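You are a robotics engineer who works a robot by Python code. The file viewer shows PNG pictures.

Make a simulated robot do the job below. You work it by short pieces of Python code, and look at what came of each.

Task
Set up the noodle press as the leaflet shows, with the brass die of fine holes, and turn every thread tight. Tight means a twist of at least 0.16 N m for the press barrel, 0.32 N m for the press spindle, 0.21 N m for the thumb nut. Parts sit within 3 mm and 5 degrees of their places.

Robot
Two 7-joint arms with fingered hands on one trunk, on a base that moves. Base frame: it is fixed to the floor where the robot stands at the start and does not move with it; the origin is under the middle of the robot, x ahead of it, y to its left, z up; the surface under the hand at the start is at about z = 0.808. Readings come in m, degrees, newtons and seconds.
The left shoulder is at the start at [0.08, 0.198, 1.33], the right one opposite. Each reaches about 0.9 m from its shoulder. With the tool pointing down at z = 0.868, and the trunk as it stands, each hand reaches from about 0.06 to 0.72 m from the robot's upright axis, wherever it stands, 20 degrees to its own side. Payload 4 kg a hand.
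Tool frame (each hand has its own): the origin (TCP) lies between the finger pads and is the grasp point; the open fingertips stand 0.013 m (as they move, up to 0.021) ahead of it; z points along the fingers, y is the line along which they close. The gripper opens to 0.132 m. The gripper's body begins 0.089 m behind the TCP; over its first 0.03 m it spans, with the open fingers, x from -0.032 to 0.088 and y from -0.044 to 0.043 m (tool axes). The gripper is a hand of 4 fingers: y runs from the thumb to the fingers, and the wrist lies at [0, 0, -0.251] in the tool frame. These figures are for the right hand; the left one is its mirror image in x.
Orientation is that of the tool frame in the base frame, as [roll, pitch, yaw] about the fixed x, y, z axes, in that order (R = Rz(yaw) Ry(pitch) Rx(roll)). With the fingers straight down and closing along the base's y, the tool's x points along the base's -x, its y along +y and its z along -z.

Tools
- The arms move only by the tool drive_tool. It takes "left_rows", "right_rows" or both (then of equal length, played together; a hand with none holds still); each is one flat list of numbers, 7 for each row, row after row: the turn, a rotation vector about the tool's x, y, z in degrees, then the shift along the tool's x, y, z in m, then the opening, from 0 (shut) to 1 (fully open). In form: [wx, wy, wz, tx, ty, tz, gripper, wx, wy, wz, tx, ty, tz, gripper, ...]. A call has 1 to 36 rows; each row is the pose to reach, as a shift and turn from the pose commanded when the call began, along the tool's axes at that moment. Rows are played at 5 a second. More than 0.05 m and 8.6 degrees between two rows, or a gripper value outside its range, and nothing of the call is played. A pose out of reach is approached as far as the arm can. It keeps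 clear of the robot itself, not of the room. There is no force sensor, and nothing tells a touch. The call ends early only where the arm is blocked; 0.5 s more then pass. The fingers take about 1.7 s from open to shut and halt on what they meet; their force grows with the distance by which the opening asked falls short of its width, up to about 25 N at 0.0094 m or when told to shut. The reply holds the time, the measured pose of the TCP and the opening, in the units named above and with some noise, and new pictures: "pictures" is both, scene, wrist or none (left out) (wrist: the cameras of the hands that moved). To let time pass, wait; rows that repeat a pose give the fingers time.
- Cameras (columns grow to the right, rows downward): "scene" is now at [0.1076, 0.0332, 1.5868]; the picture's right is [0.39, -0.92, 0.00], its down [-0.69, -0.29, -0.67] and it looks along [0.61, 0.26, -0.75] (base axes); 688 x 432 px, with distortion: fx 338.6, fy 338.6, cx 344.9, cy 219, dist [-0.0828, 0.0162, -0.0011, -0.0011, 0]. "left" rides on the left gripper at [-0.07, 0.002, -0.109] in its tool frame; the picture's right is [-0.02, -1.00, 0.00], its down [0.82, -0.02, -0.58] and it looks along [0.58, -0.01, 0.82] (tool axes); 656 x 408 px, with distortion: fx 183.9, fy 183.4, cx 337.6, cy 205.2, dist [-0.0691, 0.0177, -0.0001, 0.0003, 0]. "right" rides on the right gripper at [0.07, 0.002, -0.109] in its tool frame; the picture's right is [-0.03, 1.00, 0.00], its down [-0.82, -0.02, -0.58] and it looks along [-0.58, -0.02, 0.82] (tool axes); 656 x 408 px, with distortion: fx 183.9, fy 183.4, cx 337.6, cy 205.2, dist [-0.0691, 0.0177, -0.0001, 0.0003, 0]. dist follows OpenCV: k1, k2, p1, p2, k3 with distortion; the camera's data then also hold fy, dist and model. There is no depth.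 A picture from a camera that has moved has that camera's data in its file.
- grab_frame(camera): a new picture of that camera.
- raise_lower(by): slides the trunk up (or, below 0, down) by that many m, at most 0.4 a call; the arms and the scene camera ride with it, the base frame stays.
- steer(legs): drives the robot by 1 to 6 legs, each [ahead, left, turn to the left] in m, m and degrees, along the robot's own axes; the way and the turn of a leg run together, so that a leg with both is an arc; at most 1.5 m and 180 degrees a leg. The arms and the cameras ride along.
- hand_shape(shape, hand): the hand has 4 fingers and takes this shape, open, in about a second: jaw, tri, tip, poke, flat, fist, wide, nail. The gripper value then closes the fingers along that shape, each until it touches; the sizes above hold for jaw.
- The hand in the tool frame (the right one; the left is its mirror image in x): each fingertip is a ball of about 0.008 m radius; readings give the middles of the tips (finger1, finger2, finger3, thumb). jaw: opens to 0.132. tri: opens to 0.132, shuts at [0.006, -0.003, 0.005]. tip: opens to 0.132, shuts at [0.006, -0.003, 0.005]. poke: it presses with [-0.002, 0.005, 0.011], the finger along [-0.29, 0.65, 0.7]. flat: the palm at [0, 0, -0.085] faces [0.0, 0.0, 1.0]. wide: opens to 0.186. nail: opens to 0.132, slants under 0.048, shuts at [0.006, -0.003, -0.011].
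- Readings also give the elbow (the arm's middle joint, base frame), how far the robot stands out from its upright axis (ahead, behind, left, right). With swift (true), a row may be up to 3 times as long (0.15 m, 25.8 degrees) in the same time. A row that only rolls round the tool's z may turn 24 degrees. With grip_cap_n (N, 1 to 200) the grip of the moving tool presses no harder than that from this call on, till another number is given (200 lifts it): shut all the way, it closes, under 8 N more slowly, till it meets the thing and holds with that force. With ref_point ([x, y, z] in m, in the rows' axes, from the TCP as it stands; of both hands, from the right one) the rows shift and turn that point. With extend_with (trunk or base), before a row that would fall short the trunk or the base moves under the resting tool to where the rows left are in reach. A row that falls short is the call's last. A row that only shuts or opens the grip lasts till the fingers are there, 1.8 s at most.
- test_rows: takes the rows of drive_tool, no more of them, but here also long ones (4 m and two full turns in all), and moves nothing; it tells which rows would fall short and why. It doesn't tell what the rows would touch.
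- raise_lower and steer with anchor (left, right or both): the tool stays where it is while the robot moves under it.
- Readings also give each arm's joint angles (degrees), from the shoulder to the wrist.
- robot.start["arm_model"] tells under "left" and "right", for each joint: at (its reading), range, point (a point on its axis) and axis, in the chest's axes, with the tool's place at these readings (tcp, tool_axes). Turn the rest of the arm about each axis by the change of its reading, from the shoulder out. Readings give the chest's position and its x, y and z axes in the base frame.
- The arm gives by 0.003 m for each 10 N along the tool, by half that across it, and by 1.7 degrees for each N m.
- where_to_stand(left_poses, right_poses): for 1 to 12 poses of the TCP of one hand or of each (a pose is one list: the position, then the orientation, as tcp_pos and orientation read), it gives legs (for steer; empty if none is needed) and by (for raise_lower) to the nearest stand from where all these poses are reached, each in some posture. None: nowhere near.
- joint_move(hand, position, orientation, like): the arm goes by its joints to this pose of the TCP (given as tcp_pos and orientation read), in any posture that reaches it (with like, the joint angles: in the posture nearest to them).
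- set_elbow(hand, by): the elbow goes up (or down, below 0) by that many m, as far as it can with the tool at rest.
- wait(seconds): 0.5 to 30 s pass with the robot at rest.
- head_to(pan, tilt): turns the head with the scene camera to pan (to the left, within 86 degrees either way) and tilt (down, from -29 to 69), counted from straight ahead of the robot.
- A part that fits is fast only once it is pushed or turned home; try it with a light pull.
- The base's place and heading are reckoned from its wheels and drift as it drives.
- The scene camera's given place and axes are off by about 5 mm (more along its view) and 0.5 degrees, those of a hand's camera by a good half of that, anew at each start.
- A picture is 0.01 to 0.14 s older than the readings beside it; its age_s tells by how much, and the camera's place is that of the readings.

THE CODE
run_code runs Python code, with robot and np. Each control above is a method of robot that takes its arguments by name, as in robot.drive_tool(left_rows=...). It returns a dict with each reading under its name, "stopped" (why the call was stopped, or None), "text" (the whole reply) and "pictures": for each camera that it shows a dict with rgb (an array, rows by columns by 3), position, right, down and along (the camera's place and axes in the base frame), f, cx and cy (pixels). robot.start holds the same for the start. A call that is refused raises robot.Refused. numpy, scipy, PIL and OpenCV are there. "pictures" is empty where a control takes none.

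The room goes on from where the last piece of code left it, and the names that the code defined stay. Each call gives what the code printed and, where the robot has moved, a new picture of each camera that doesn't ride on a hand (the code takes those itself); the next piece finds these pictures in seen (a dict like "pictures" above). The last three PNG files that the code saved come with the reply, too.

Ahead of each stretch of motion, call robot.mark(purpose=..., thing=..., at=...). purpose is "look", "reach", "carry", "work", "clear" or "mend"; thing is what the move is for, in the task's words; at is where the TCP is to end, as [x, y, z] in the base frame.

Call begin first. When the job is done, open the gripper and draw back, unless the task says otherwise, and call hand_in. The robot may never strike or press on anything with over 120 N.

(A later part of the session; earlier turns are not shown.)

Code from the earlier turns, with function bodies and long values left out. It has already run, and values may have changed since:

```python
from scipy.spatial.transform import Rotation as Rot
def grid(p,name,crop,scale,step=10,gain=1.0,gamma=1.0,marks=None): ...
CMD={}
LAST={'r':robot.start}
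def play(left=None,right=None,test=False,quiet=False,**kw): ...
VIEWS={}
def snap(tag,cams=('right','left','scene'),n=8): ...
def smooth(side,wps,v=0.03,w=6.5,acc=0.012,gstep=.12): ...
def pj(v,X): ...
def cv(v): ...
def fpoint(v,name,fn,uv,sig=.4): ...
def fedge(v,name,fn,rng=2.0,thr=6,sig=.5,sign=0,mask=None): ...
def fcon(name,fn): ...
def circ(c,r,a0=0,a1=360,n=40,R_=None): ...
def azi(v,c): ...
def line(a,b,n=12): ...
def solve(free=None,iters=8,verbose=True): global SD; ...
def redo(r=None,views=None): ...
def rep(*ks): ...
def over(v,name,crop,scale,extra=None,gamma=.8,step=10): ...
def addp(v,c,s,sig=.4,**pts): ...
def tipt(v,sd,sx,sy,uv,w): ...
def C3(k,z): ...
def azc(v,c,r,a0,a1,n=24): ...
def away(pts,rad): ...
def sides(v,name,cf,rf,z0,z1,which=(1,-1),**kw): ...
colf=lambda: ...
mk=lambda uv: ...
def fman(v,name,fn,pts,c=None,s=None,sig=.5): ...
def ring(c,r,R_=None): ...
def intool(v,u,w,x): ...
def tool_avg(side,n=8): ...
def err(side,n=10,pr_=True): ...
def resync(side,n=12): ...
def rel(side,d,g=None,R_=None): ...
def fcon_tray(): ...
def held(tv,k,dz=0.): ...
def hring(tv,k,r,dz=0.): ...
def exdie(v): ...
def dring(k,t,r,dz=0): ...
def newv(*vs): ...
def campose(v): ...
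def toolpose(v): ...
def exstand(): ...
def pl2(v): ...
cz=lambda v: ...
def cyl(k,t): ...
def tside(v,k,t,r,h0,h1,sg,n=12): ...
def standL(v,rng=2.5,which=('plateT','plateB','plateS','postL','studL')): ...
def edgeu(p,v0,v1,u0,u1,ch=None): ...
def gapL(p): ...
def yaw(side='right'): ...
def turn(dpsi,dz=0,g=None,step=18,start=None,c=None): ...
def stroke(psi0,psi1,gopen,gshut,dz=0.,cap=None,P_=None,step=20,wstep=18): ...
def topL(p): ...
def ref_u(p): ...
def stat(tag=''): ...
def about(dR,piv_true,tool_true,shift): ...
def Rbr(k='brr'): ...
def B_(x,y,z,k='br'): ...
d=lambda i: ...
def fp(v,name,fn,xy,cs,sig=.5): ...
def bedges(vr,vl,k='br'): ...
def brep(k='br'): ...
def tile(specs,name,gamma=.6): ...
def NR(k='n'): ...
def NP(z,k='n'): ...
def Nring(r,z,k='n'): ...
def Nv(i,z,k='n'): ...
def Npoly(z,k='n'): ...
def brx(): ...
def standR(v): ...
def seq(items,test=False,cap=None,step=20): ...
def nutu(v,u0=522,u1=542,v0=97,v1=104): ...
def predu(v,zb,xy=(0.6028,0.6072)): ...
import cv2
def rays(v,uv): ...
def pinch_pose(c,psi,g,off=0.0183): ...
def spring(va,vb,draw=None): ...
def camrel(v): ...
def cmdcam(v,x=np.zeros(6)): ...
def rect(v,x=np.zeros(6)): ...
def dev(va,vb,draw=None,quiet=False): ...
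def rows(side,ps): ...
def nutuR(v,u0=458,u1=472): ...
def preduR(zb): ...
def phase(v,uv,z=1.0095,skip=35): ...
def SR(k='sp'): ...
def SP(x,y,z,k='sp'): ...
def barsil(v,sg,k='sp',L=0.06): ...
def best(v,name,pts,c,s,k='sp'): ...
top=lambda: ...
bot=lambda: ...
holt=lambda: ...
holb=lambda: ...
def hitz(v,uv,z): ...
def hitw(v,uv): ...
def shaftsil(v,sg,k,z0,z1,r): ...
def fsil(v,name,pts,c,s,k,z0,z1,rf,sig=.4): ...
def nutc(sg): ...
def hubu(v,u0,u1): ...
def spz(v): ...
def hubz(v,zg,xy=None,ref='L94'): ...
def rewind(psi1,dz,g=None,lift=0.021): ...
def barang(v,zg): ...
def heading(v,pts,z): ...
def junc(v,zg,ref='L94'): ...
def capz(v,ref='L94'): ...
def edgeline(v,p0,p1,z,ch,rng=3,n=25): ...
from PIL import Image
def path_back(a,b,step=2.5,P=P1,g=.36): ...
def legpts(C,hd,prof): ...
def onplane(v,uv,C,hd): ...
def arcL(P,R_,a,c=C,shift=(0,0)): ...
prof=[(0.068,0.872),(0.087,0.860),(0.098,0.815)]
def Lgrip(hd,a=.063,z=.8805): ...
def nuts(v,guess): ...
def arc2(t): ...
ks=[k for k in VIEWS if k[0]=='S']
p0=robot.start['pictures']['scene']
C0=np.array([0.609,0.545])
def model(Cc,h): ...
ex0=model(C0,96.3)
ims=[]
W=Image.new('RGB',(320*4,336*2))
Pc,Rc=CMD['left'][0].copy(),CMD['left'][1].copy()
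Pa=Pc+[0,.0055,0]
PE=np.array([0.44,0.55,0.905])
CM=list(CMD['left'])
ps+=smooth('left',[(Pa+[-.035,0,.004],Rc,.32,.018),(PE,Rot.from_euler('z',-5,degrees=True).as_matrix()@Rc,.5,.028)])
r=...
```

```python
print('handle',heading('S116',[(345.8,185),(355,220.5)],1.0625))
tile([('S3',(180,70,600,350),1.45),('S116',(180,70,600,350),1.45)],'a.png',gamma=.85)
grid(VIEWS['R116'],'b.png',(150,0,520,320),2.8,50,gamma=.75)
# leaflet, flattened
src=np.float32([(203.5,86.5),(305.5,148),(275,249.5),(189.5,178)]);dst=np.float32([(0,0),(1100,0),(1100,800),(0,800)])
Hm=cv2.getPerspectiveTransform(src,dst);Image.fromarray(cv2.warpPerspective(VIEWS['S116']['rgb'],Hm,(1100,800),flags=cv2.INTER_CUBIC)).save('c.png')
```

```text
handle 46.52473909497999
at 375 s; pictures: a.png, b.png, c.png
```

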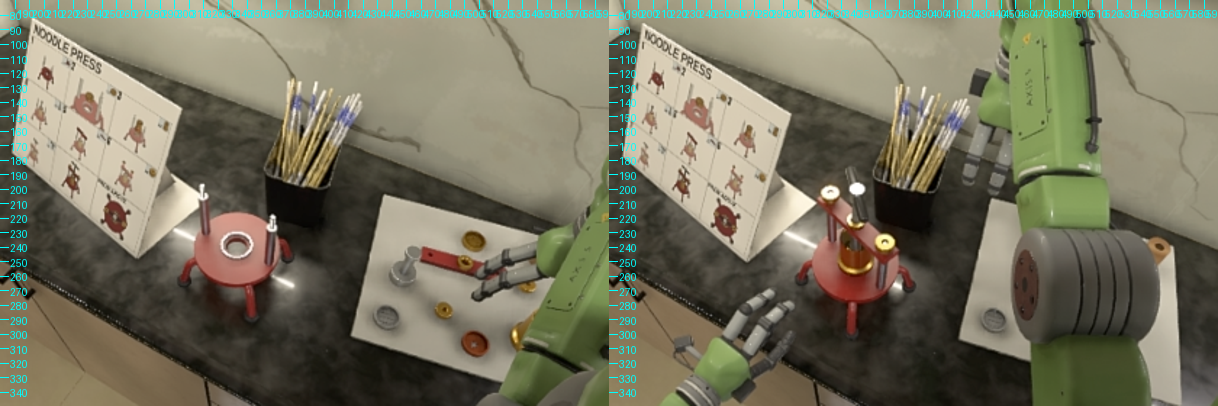

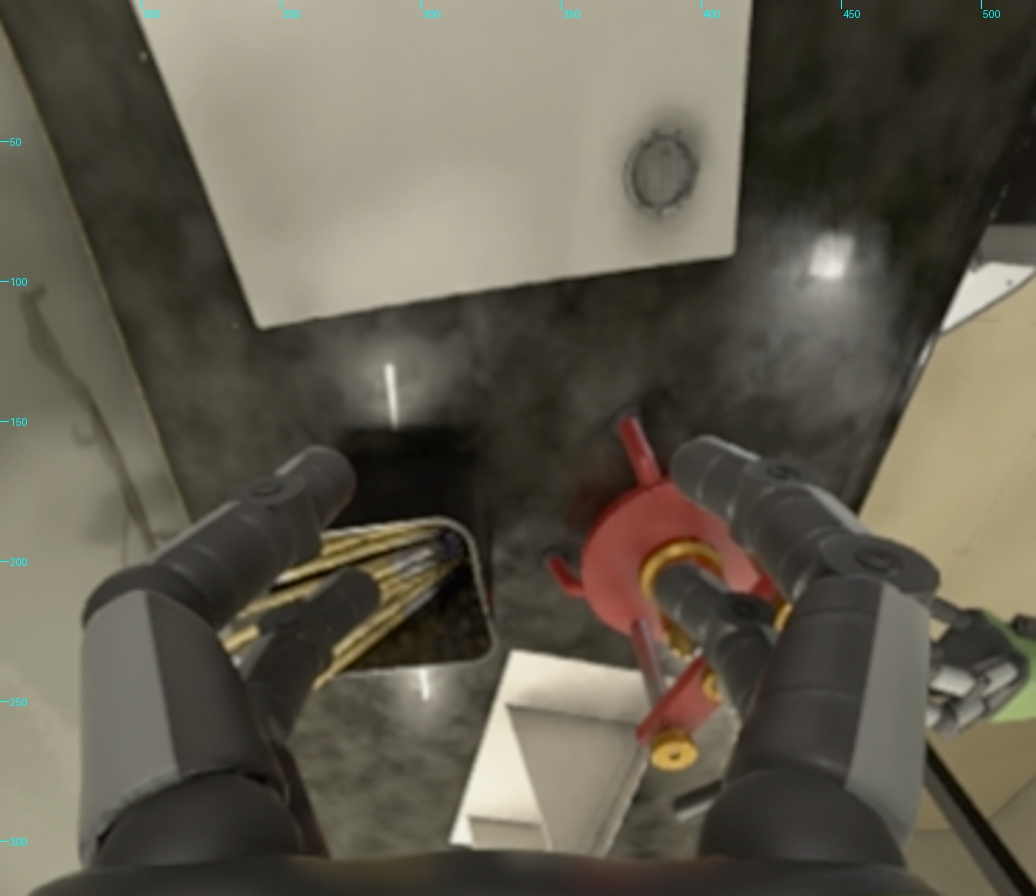

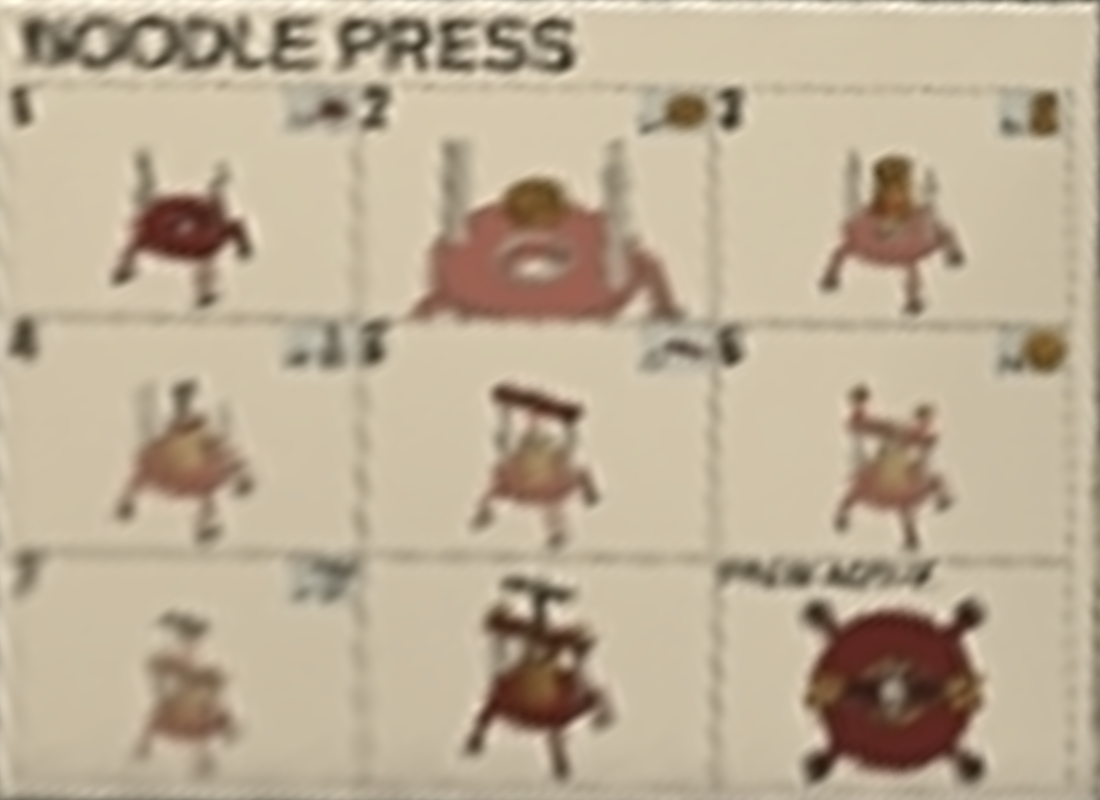

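Request:
hand_in()

```text
Handed in.
```

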